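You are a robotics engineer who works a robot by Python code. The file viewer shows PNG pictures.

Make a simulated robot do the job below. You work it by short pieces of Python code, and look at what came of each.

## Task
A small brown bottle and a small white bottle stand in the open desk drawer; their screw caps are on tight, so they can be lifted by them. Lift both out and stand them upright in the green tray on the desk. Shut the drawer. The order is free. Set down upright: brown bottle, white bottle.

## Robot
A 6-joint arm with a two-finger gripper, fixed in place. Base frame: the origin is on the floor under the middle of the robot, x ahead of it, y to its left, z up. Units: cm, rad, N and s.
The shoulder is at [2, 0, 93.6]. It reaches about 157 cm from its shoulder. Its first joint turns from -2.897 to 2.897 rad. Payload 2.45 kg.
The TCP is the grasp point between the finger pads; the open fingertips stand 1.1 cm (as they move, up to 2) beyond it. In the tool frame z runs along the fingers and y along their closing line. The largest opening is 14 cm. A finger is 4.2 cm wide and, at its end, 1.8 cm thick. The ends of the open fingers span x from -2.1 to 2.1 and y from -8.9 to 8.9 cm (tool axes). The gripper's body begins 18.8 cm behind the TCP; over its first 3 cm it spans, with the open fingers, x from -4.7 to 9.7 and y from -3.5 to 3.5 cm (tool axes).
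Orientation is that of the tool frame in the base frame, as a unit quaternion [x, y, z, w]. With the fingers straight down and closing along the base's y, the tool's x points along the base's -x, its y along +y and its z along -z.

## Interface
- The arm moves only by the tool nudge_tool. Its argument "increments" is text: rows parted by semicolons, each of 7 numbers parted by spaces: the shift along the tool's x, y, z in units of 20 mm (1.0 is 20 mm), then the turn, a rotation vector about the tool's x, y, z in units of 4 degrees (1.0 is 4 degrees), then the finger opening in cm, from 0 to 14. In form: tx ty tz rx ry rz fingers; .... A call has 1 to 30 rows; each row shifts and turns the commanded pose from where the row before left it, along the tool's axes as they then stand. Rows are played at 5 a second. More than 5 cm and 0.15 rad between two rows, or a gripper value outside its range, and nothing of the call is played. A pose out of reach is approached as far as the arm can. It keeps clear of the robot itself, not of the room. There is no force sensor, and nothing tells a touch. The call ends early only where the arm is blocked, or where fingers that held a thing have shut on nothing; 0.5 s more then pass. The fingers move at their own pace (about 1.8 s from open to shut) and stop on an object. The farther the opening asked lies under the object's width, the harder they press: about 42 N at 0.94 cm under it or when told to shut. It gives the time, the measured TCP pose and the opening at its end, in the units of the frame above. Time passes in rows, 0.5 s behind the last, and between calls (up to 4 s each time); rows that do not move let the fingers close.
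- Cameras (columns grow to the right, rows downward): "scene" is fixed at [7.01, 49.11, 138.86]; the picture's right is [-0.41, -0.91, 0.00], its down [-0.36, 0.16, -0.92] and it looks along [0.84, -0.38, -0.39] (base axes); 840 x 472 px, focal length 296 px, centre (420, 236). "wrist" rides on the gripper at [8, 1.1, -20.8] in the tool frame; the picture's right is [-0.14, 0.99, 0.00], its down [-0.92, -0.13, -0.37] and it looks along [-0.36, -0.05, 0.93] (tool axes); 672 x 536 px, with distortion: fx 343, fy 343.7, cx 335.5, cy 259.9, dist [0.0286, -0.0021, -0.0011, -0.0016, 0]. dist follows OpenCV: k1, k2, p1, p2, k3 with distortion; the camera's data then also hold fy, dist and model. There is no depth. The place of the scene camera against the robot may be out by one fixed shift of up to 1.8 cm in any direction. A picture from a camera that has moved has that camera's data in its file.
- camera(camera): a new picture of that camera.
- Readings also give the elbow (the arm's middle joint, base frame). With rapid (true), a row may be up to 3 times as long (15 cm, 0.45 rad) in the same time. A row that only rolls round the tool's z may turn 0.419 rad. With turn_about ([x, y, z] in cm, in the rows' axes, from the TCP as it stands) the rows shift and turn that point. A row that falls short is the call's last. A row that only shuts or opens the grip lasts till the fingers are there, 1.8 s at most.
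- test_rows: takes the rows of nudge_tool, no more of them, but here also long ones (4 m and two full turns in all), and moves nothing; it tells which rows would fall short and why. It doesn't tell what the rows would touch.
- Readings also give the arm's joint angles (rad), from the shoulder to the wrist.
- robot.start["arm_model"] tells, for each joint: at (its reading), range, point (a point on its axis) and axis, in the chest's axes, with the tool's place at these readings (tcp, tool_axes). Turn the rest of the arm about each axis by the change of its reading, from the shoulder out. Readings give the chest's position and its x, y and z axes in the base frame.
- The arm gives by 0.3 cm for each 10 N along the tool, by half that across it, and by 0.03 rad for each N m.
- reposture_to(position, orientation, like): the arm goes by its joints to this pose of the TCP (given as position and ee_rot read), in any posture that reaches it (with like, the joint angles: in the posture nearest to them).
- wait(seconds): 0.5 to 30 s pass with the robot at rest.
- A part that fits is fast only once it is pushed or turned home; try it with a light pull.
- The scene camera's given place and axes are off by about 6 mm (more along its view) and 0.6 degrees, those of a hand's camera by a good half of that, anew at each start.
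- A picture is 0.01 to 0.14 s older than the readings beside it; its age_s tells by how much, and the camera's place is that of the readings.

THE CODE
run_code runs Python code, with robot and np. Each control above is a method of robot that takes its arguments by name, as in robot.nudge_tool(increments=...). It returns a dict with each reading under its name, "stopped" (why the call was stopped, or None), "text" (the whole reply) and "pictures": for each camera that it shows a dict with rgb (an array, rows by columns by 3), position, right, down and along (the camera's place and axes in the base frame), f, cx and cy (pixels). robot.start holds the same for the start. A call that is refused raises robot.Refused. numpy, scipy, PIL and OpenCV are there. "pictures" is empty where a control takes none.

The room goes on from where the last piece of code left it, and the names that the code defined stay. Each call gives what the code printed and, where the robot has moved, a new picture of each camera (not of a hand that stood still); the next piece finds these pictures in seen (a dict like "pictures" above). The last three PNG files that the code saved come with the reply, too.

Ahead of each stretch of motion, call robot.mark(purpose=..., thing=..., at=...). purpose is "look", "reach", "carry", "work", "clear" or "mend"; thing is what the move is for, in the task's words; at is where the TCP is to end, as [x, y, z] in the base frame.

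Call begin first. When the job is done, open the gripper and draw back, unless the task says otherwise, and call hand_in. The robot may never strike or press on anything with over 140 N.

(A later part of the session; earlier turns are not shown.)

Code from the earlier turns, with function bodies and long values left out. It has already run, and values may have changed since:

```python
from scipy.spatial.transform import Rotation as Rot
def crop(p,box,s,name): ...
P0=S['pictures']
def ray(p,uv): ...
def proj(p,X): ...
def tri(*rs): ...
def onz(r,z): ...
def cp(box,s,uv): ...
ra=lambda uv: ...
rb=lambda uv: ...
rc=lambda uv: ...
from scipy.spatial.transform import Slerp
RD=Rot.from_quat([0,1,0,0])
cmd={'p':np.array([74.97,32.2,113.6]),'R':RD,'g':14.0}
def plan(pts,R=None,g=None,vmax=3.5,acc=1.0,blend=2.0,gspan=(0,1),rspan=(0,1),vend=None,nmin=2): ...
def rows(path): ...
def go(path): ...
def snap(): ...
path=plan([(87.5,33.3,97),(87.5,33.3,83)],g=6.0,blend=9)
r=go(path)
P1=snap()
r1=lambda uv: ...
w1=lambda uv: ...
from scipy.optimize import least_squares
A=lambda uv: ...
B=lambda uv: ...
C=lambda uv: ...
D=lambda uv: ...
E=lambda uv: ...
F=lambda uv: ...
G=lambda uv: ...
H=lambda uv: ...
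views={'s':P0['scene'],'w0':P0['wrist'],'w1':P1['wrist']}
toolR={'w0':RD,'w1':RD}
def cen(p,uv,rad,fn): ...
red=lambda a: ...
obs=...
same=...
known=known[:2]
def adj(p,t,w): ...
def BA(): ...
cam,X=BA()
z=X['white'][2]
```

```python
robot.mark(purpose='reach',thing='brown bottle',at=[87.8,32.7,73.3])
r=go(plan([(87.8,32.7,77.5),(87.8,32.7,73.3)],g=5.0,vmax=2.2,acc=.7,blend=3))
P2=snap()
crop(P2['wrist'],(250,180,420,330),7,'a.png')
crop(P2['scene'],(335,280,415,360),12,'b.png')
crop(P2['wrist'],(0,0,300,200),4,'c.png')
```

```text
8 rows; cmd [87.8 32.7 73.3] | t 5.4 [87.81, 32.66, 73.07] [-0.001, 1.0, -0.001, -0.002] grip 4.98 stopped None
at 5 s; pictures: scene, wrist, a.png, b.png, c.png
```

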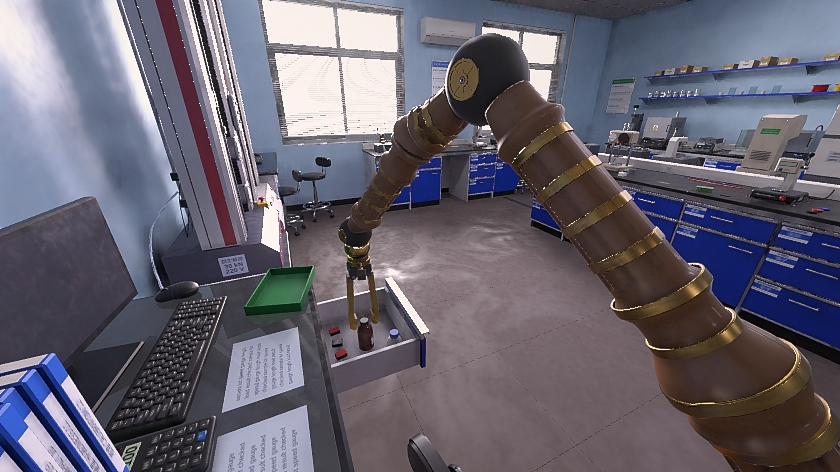

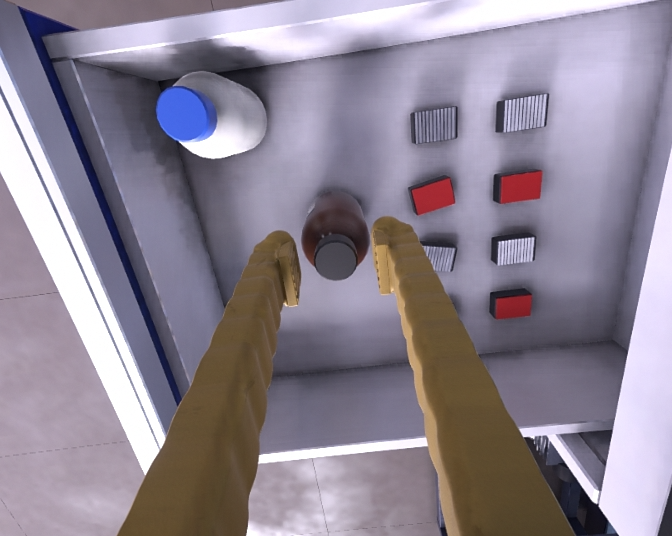

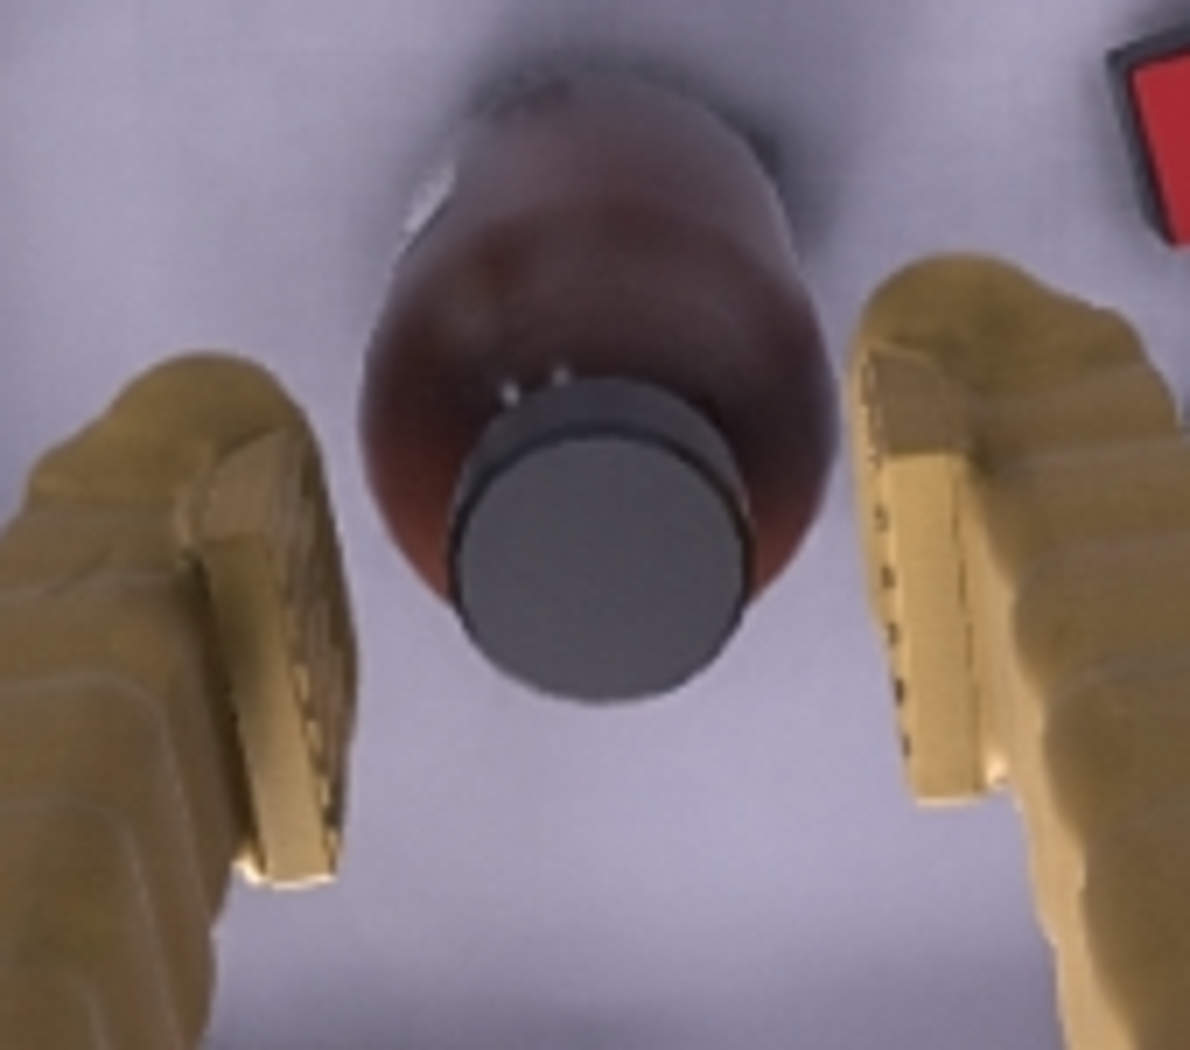

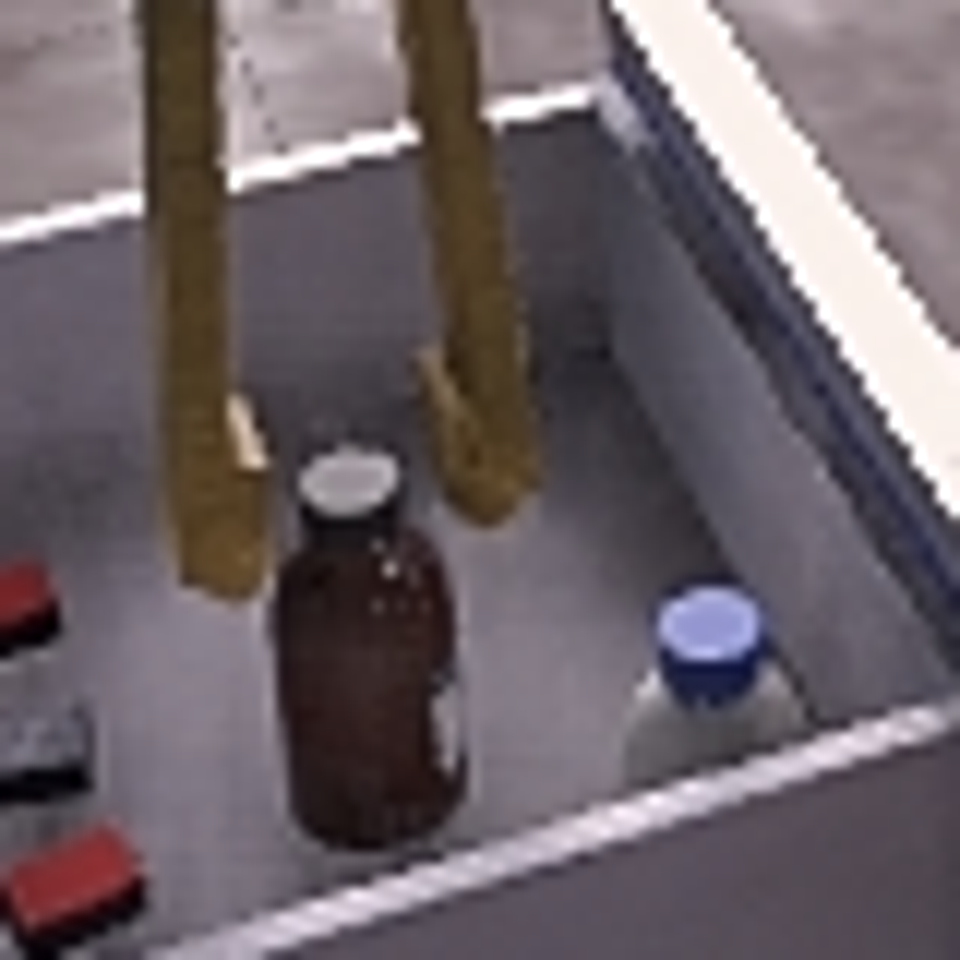

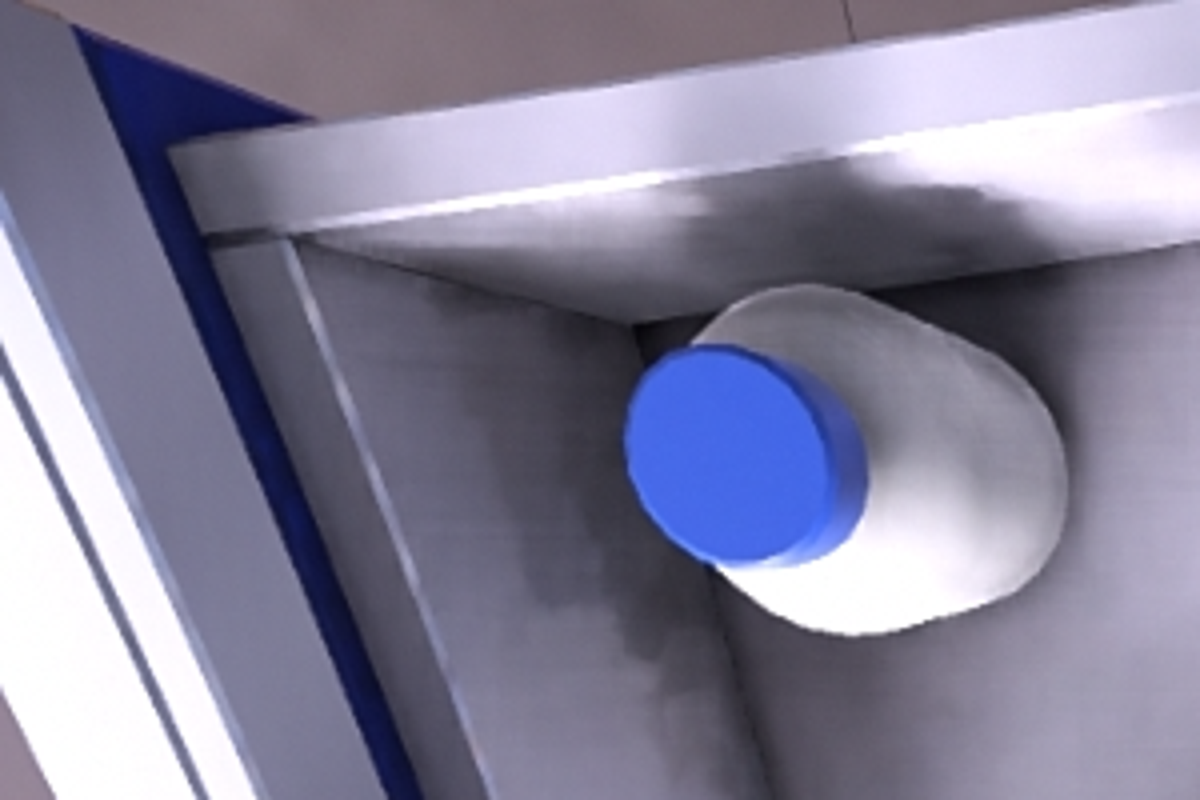

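```python
views['w2']=P2['wrist'];toolR['w2']=RD
I=lambda uv:cp((250,180),7,uv);J=lambda uv:cp((0,0),4,uv)
obs['brown']['w2']=I((601,570));obs['white']['w2']=J((726,455))
obs['rednear']['w2']=cen(views['w2'],(433,195),27,red)
obs['red2']['w2']=cen(views['w2'],(520,186),27,red)
obs['red2f']['w2']=cen(views['w2'],(513,306),27,red)
obs['floornear']={'w1':E((786,366)),'w2':J((633,324))}
obs['sidetop']={'w1':E((466,237)),'w2':J((166,147))}
same.append((2,['floorfar','floornear']))
cam,X=BA()
def grip(g,n=1):
    return go([(cmd['p'].copy(),cmd['R'],g)]*n)
r=grip(1.5,2)
P3=snap()
crop(P3['wrist'],(250,180,420,330),7,'a.png')
crop(P3['scene'],(335,280,415,360),12,'b.png')
crop(P3['scene'],(235,255,325,325),12,'c.png')
for uv in[(73,289),(196,91),(421,77),(355,268)]:print(onz(ray(cam['s'],A(uv)),X['tnl'][2]))
```

```text
cost 9.448609742084006 cam [-0.424 -0.276 -0.221 -0.001  0.002 -0.006  0.011 -0.132  0.021 -0.002
 -0.    -0.002]
brown [87.86 32.62 73.3 ] [0.27 0.2  0.32]
white [78.17 25.46 73.36] [0.24 0.21 0.26]
fno [72.36 15.85 74.85] [0.25 0.21 0.24]
fni [72.34 18.53 74.83] [0.25 0.21 0.24]
ffo [107.88  15.86  74.83] [0.34 0.25 0.24]
ffi [108.01  18.41  74.83] [0.33 0.25 0.24]
rednear [86.82 41.56 63.33] [0.26 0.21 0.3 ]
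redfar [99.24 41.64 63.33] [0.32 0.24 0.3 ]
red2 [87.07 49.16 63.33] [0.27 0.23 0.3 ]
red2f [99.08 49.15 63.32] [0.31 0.24 0.3 ]
floorfar [105.21  19.84  62.04] [0.43 0.27 0.48]
tnl [88.31 65.17 88.16] [0.3  0.23 0.25]
tfr [105.12  44.86  88.18] [0.34 0.22 0.25]
pap1 [78.13 52.47 84.69] [0.27 0.21 0.26]
pap2 [78.18 67.53 84.69] [0.29 0.24 0.26]
pap3 [58.16 52.43 84.66] [0.25 0.22 0.26]
floornear [74.69 19.82 62.04] [0.27 0.27 0.48]
sidetop [73.48 18.63 71.75] [0.27 0.29 0.41]
2 rows; cmd [87.8 32.7 73.3] | t 7.0 [87.62, 32.69, 73.2] [-0.001, 1.0, -0.001, -0.002] grip 2.88 stopped None
[88.05 65.07 88.16]
[109.75  59.18  88.16]
[105.48  44.82  88.16]
[83.7  50.74 88.16]
at 7 s; pictures: scene, wrist, a.png, b.png, c.png
```

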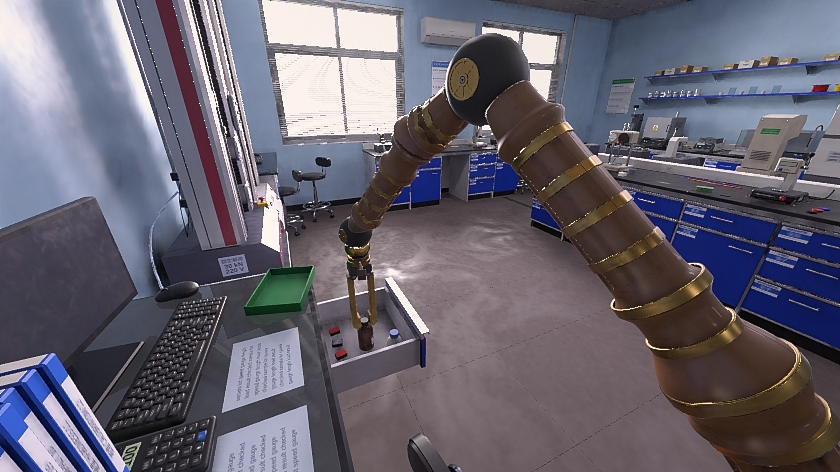

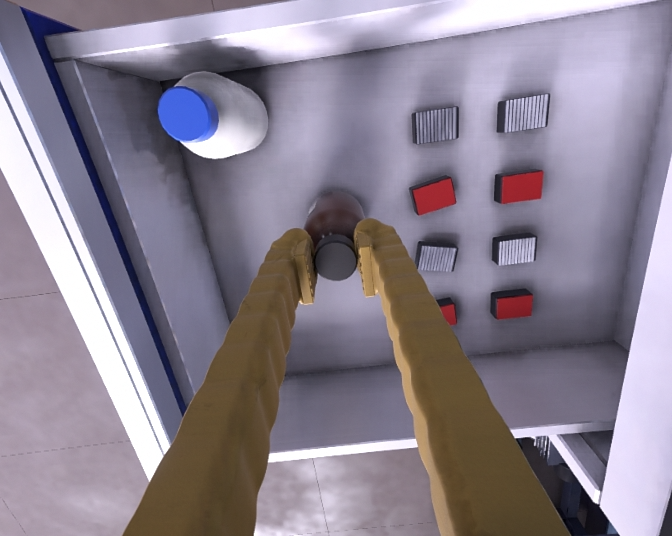

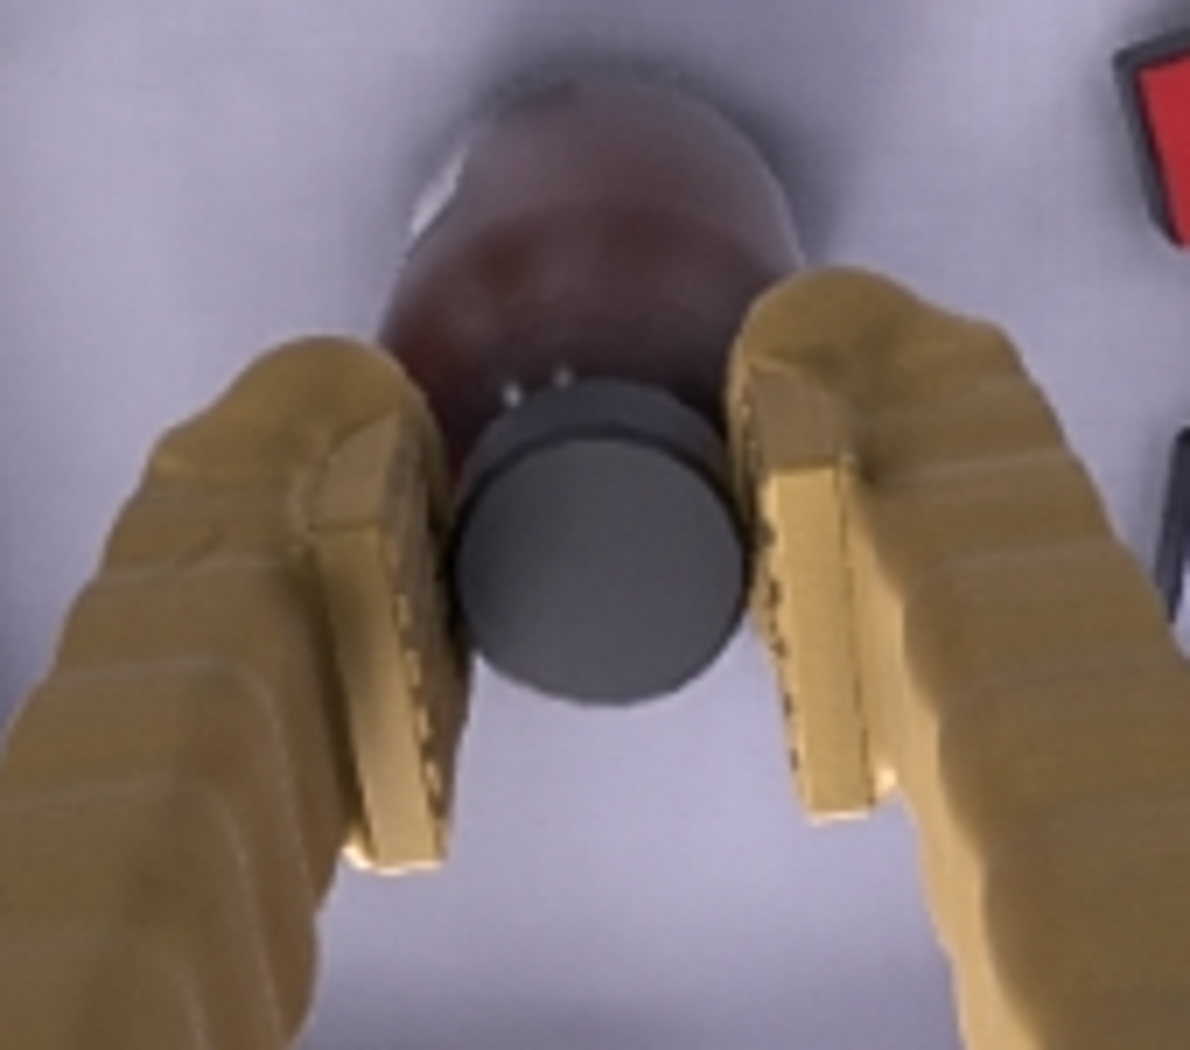

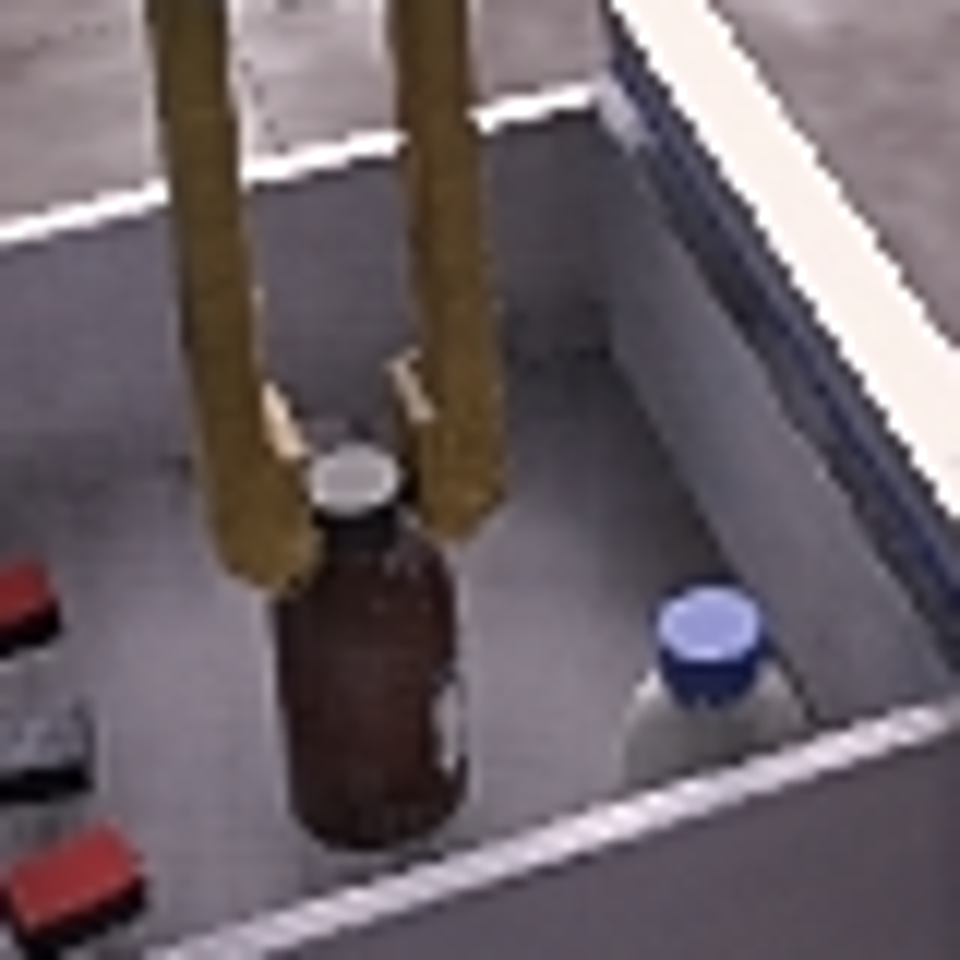

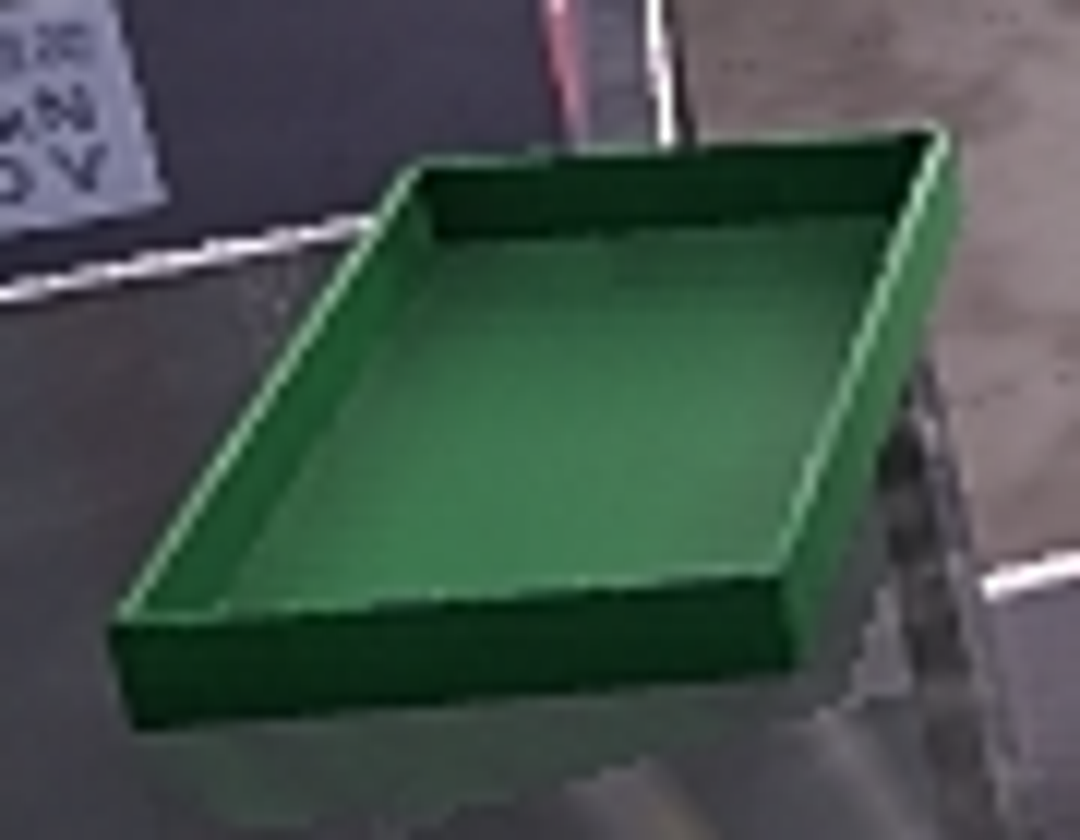

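```python
path=plan([(87.8,32.7,104),(100.9,54.3,104),(100.9,54.3,98.5)],blend=[11,5],vmax=3.5,acc=.8)
print(robot.test_rows(increments=rows(path))['text'])
robot.mark(purpose='carry',thing='brown bottle',at=[100.9,54.3,96.2])
r=go(path)
P4=snap()
crop(P4['wrist'],(250,180,420,330),7,'a.png')
crop(P4['scene'],(235,220,325,325),10,'b.png')
crop(P4['wrist'],(180,40,500,380),4,'c.png')
```

```text
every row is in reach
21 rows; cmd [100.9  54.3  98.5] | t 11.5 [100.97, 54.37, 98.51] [-0.001, 1.0, 0.0, -0.001] grip 2.88 stopped None
at 11 s; pictures: scene, wrist, a.png, b.png, c.png
```

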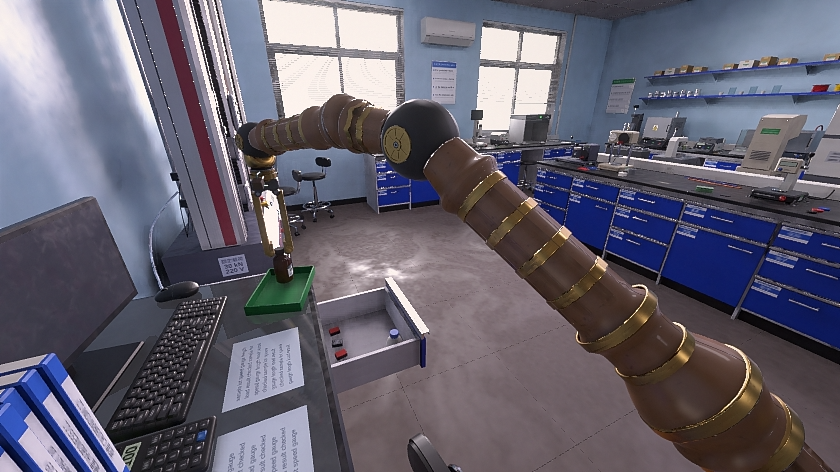

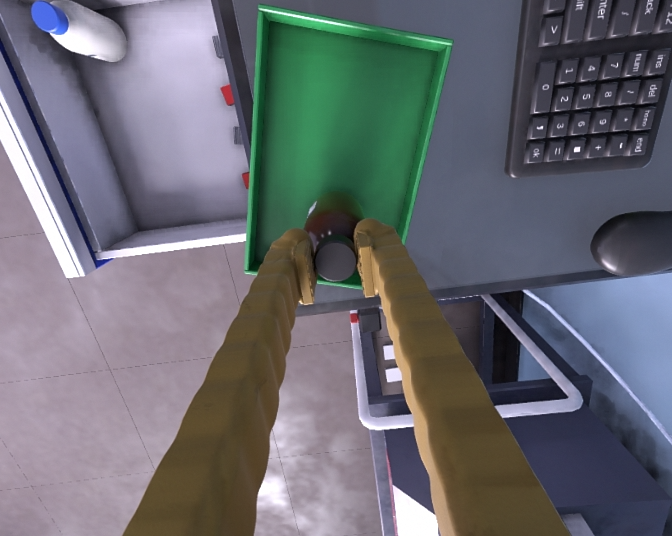

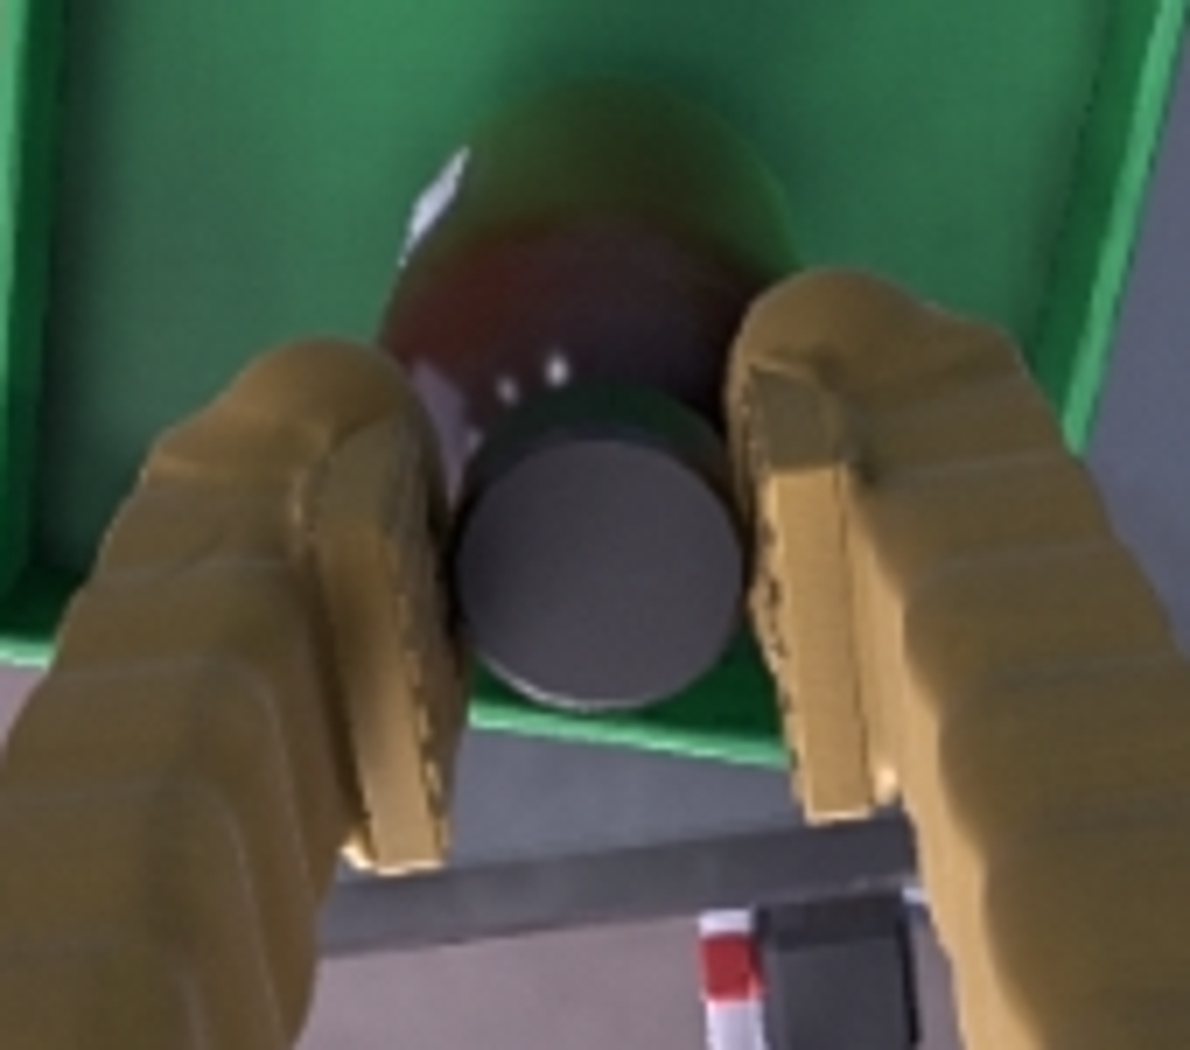

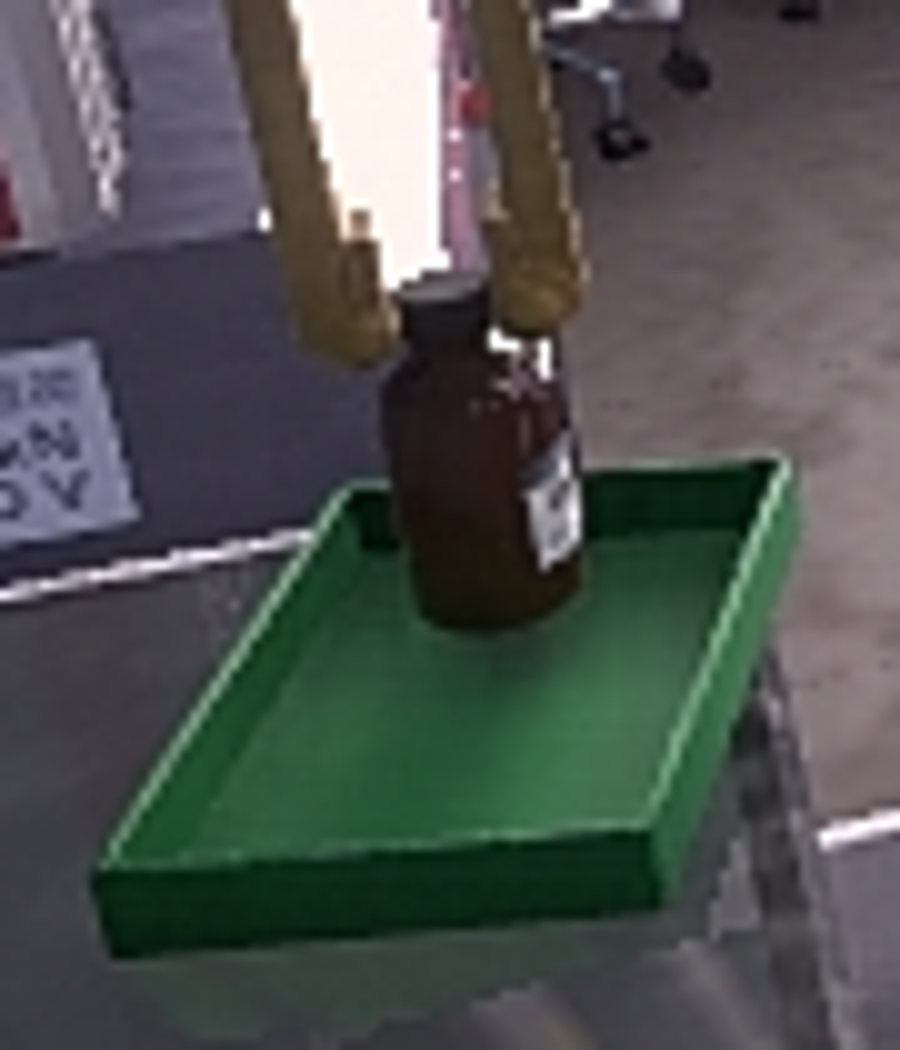

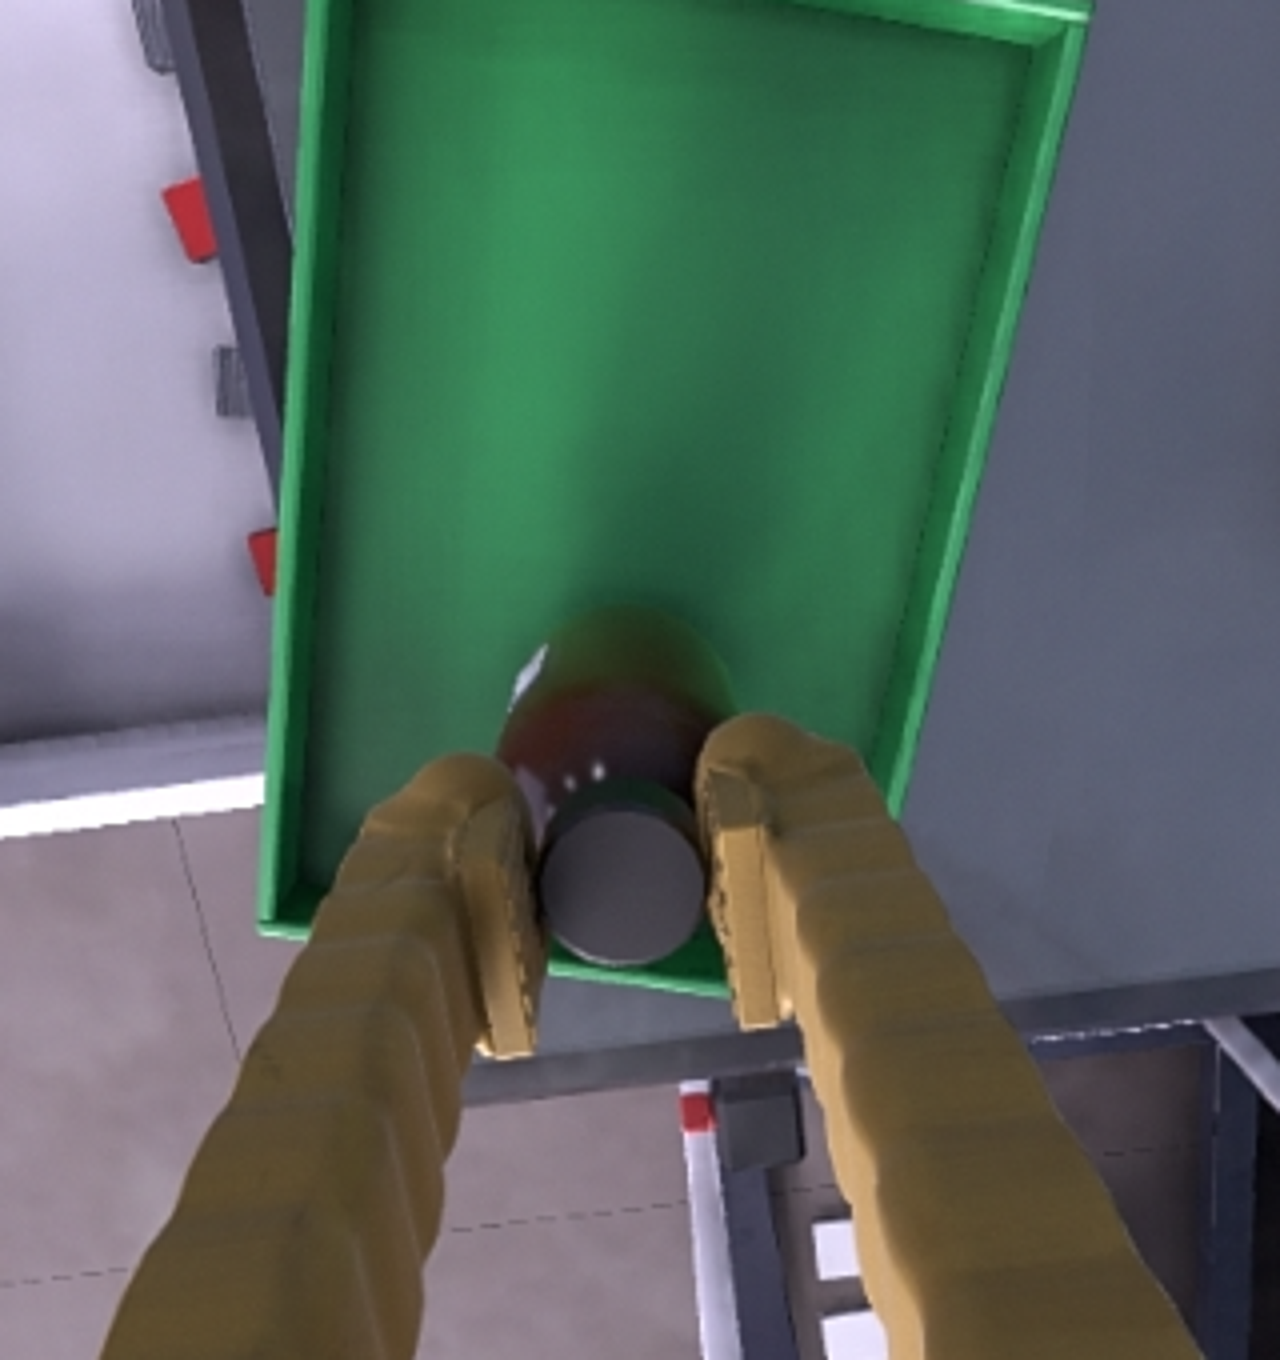

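```python
views['w4']=P4['wrist'];toolR['w4']=RD
K=lambda uv:cp((180,40),4,uv);L=lambda uv:cp((235,255),12,uv);M=lambda uv:cp((235,220),10,uv)
obs['tnl']['w4']=K((1090,14));obs['tfr']['w4']=K((258,935))
obs['tnl']['s']=L((108,626));obs['tfr']['s']=L((948,122))
obs['tnr']={'s':L((788,574)),'w4':(257.5,6.5)}
obs['tfloor_nl']={'w0':C((645,252)),'w4':K((1034,46))}
obs['tfloor_fr']={'s':L((895,212)),'w4':K((298,882))}
obs['ffo']['w4']=(65.5,278)
same[2]=(2,['tnl','tfr','tnr'])
del obs['tfloor_nl'],obs['tfloor_fr']
known.append(('s',M((441,286)),np.array([100.97,54.25,98.5]),.6))
cam,X=BA()
# tray floor: inner corner lies under the rim's inner corner
for top,bot in[((1072,24),(1034,46)),((274,921),(298,882))]:
    T=onz(ray(cam['w4'],K(top)),X['tnl'][2])
    print('floor',tri((T,np.array([0,0,1.])),ray(cam['w4'],K(bot))))
T=onz(ray(cam['s'],L((421,168))),X['tnl'][2]);print('floor',tri((T,np.array([0,0,1.])),ray(cam['s'],L((438,245)))))
print('desk',tri((X['tnl'],np.array([0,0,1.])),ray(cam['s'],L((133,732)))),tri((X['tnr'],np.array([0,0,1.])),ray(cam['s'],L((802,668)))))
def circ(c,C0,rad):
    return np.array([proj(c,np.array(C0)+[rad*np.cos(a),rad*np.sin(a),0]) for a in np.linspace(0,6.28,60)])
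for h in(10.6,11,11.3,11.6):
  for rad in (2.4,2.7):
    u=(circ(cam['s'],[100.97,54.25,98.5-h],rad)-[235,220]+.5)*10
    v=(circ(cam['s'],X['brown']-[0,0,h],rad)-[335,280]+.5)*12
    print(h,rad,u[:,0].min().round(),u[:,0].max().round(),u[:,1].max().round(),'(412,585,632)',v[:,0].min().round(),v[:,0].max().round(),v[:,1].max().round(),'(288,468,850)')
```

```text
cost 9.762709023267803 cam [-0.255 -0.065 -0.286 -0.003  0.002 -0.009  0.005 -0.227  0.007 -0.003
  0.    -0.001]
brown [87.86 32.52 73.29] [0.26 0.15 0.29]
white [78.15 25.38 73.37] [0.24 0.16 0.24]
fno [72.32 15.8  74.87] [0.24 0.18 0.22]
fni [72.31 18.47 74.86] [0.24 0.17 0.22]
ffo [107.79  15.73  74.86] [0.29 0.19 0.22]
ffi [107.94  18.27  74.86] [0.31 0.19 0.22]
rednear [86.83 41.47 63.34] [0.25 0.16 0.26]
redfar [99.24 41.5  63.34] [0.31 0.18 0.27]
red2 [87.1  49.08 63.34] [0.25 0.18 0.27]
red2f [99.1  49.04 63.33] [0.29 0.18 0.27]
floorfar [105.17  19.69  62.04] [0.42 0.22 0.46]
tnl [88.5  65.14 88.14] [0.25 0.15 0.18]
tfr [105.19  44.73  88.17] [0.26 0.15 0.18]
pap1 [78.18 52.4  84.68] [0.25 0.15 0.22]
pap2 [78.27 67.45 84.68] [0.26 0.17 0.22]
pap3 [58.21 52.41 84.66] [0.24 0.17 0.21]
floornear [74.65 19.75 62.04] [0.26 0.24 0.47]
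sidetop [73.45 18.56 71.76] [0.26 0.26 0.4 ]
tnr [84.25 50.79 88.14] [0.24 0.15 0.18]
floor (array([88.59, 64.77, 85.63]), [0.04, 0.04])
floor (array([104.88,  45.19,  85.52]), [0.01, 0.01])
floor (array([109.01,  58.75,  85.61]), [0.01, 0.01])
desk (array([88.49, 65.18, 85.17]), [0.04, 0.04]) (array([84.25, 50.8 , 85.41]), [0.01, 0.01])
10.6 2.4 423.0 582.0 619.0 (412,585,632) 294.0 460.0 836.0 (288,468,850)
10.6 2.7 412.0 592.0 624.0 (412,585,632) 283.0 470.0 844.0 (288,468,850)
11 2.4 425.0 584.0 630.0 (412,585,632) 295.0 461.0 846.0 (288,468,850)
11 2.7 415.0 594.0 635.0 (412,585,632) 284.0 471.0 854.0 (288,468,850)
11.3 2.4 427.0 586.0 638.0 (412,585,632) 295.0 461.0 854.0 (288,468,850)
11.3 2.7 416.0 595.0 643.0 (412,585,632) 285.0 472.0 862.0 (288,468,850)
11.6 2.4 428.0 587.0 646.0 (412,585,632) 296.0 462.0 862.0 (288,468,850)
11.6 2.7 418.0 597.0 651.0 (412,585,632) 286.0 472.0 870.0 (288,468,850)
at 11 s; pictures: none, as the robot has not moved
```

```python
robot.mark(purpose='carry',thing='brown bottle',at=[100.9,54.3,96.5])
r=go(plan([(100.9,54.3,96.5)],vmax=.8,acc=.4))
P5=snap()
crop(P5['wrist'],(250,180,420,330),7,'a.png')
crop(P5['scene'],(235,220,325,325),10,'b.png')
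print(P5['wrist']['position'],P4['wrist']['position'])
```

```text
5 rows; cmd [100.9  54.3  96.5] | t 12.7 [100.87, 54.34, 97.07] [0.0, 1.0, -0.001, 0.001] grip 2.88 stopped None
[ 92.77  55.51 117.59] [ 92.95  55.55 119.15]
at 13 s; pictures: scene, wrist, a.png, b.png
```

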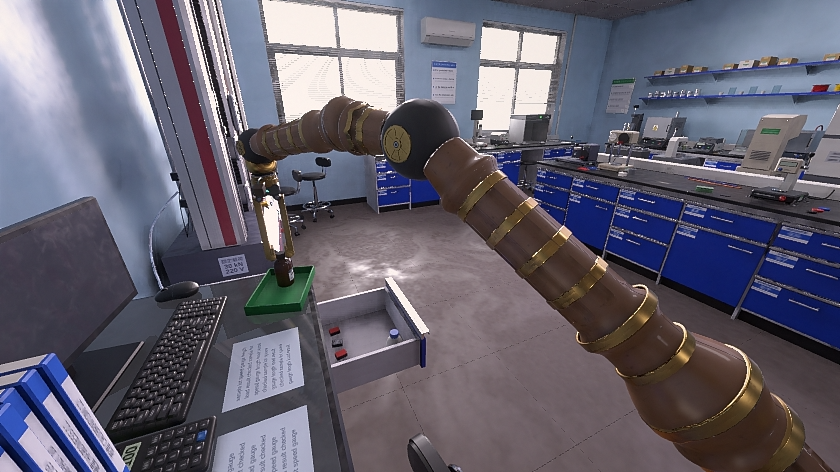

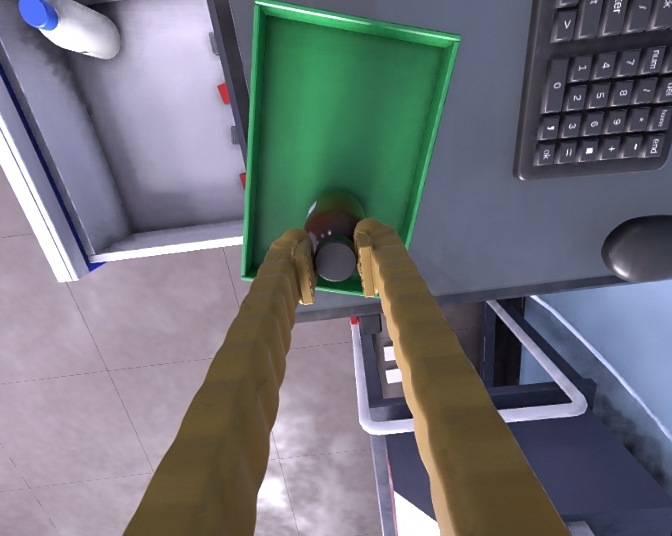

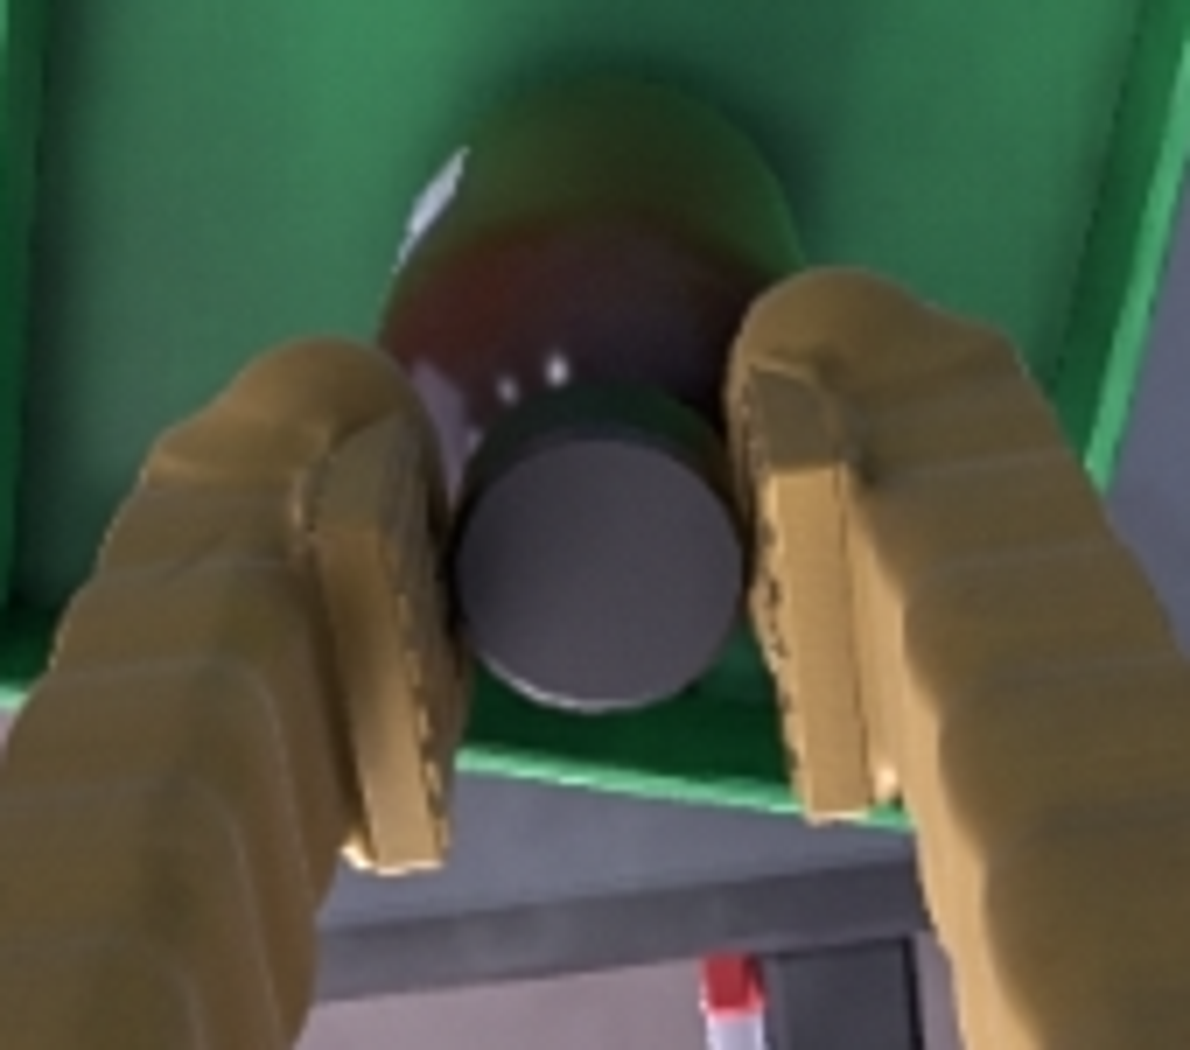

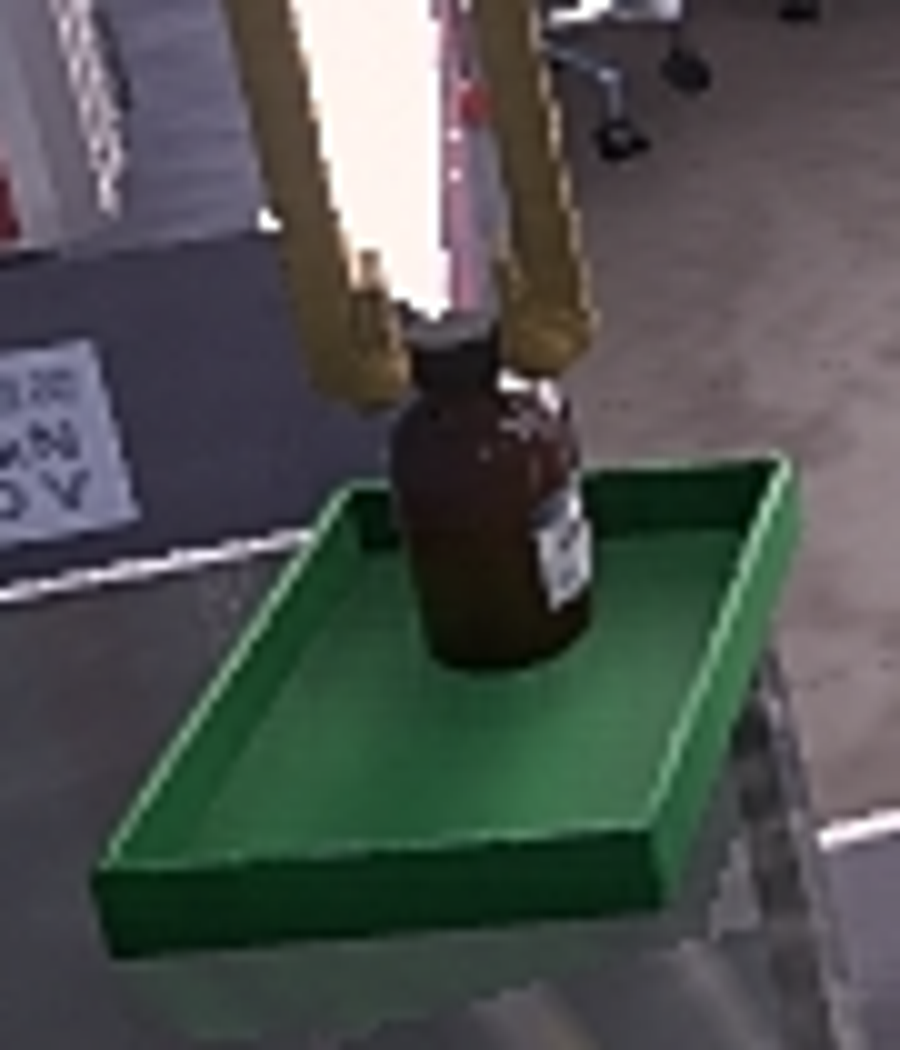

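```python
robot.mark(purpose='clear',thing='brown bottle',at=[100.9,54.3,96.9])
r=go([(np.array([100.9,54.3,96.85]),RD,3.5),(np.array([100.9,54.3,96.9]),RD,5.0)])
assert r['grip_width']>4
robot.mark(purpose='reach',thing='white bottle',at=[78.1,25.5,73.4])
r=go(plan([(100.9,54.3,104),(78.1,25.5,92),(78.1,25.5,78)],blend=[4,10],vmax=3.8,acc=.9))
P6=snap()
crop(P6['wrist'],(250,170,420,320),7,'a.png')
crop(P6['scene'],(230,230,450,410),5,'b.png')
```

```text
2 rows; cmd [100.9  54.3  96.9] | t 13.6 [100.89, 54.21, 96.86] [0.0, 1.0, -0.001, 0.001] grip 5.02 stopped None
19 rows; cmd [78.1 25.5 78. ] | t 17.9 [78.08, 25.48, 78.15] [0.0, 1.0, -0.001, 0.0] grip 5.02 stopped None
at 18 s; pictures: scene, wrist, a.png, b.png
```

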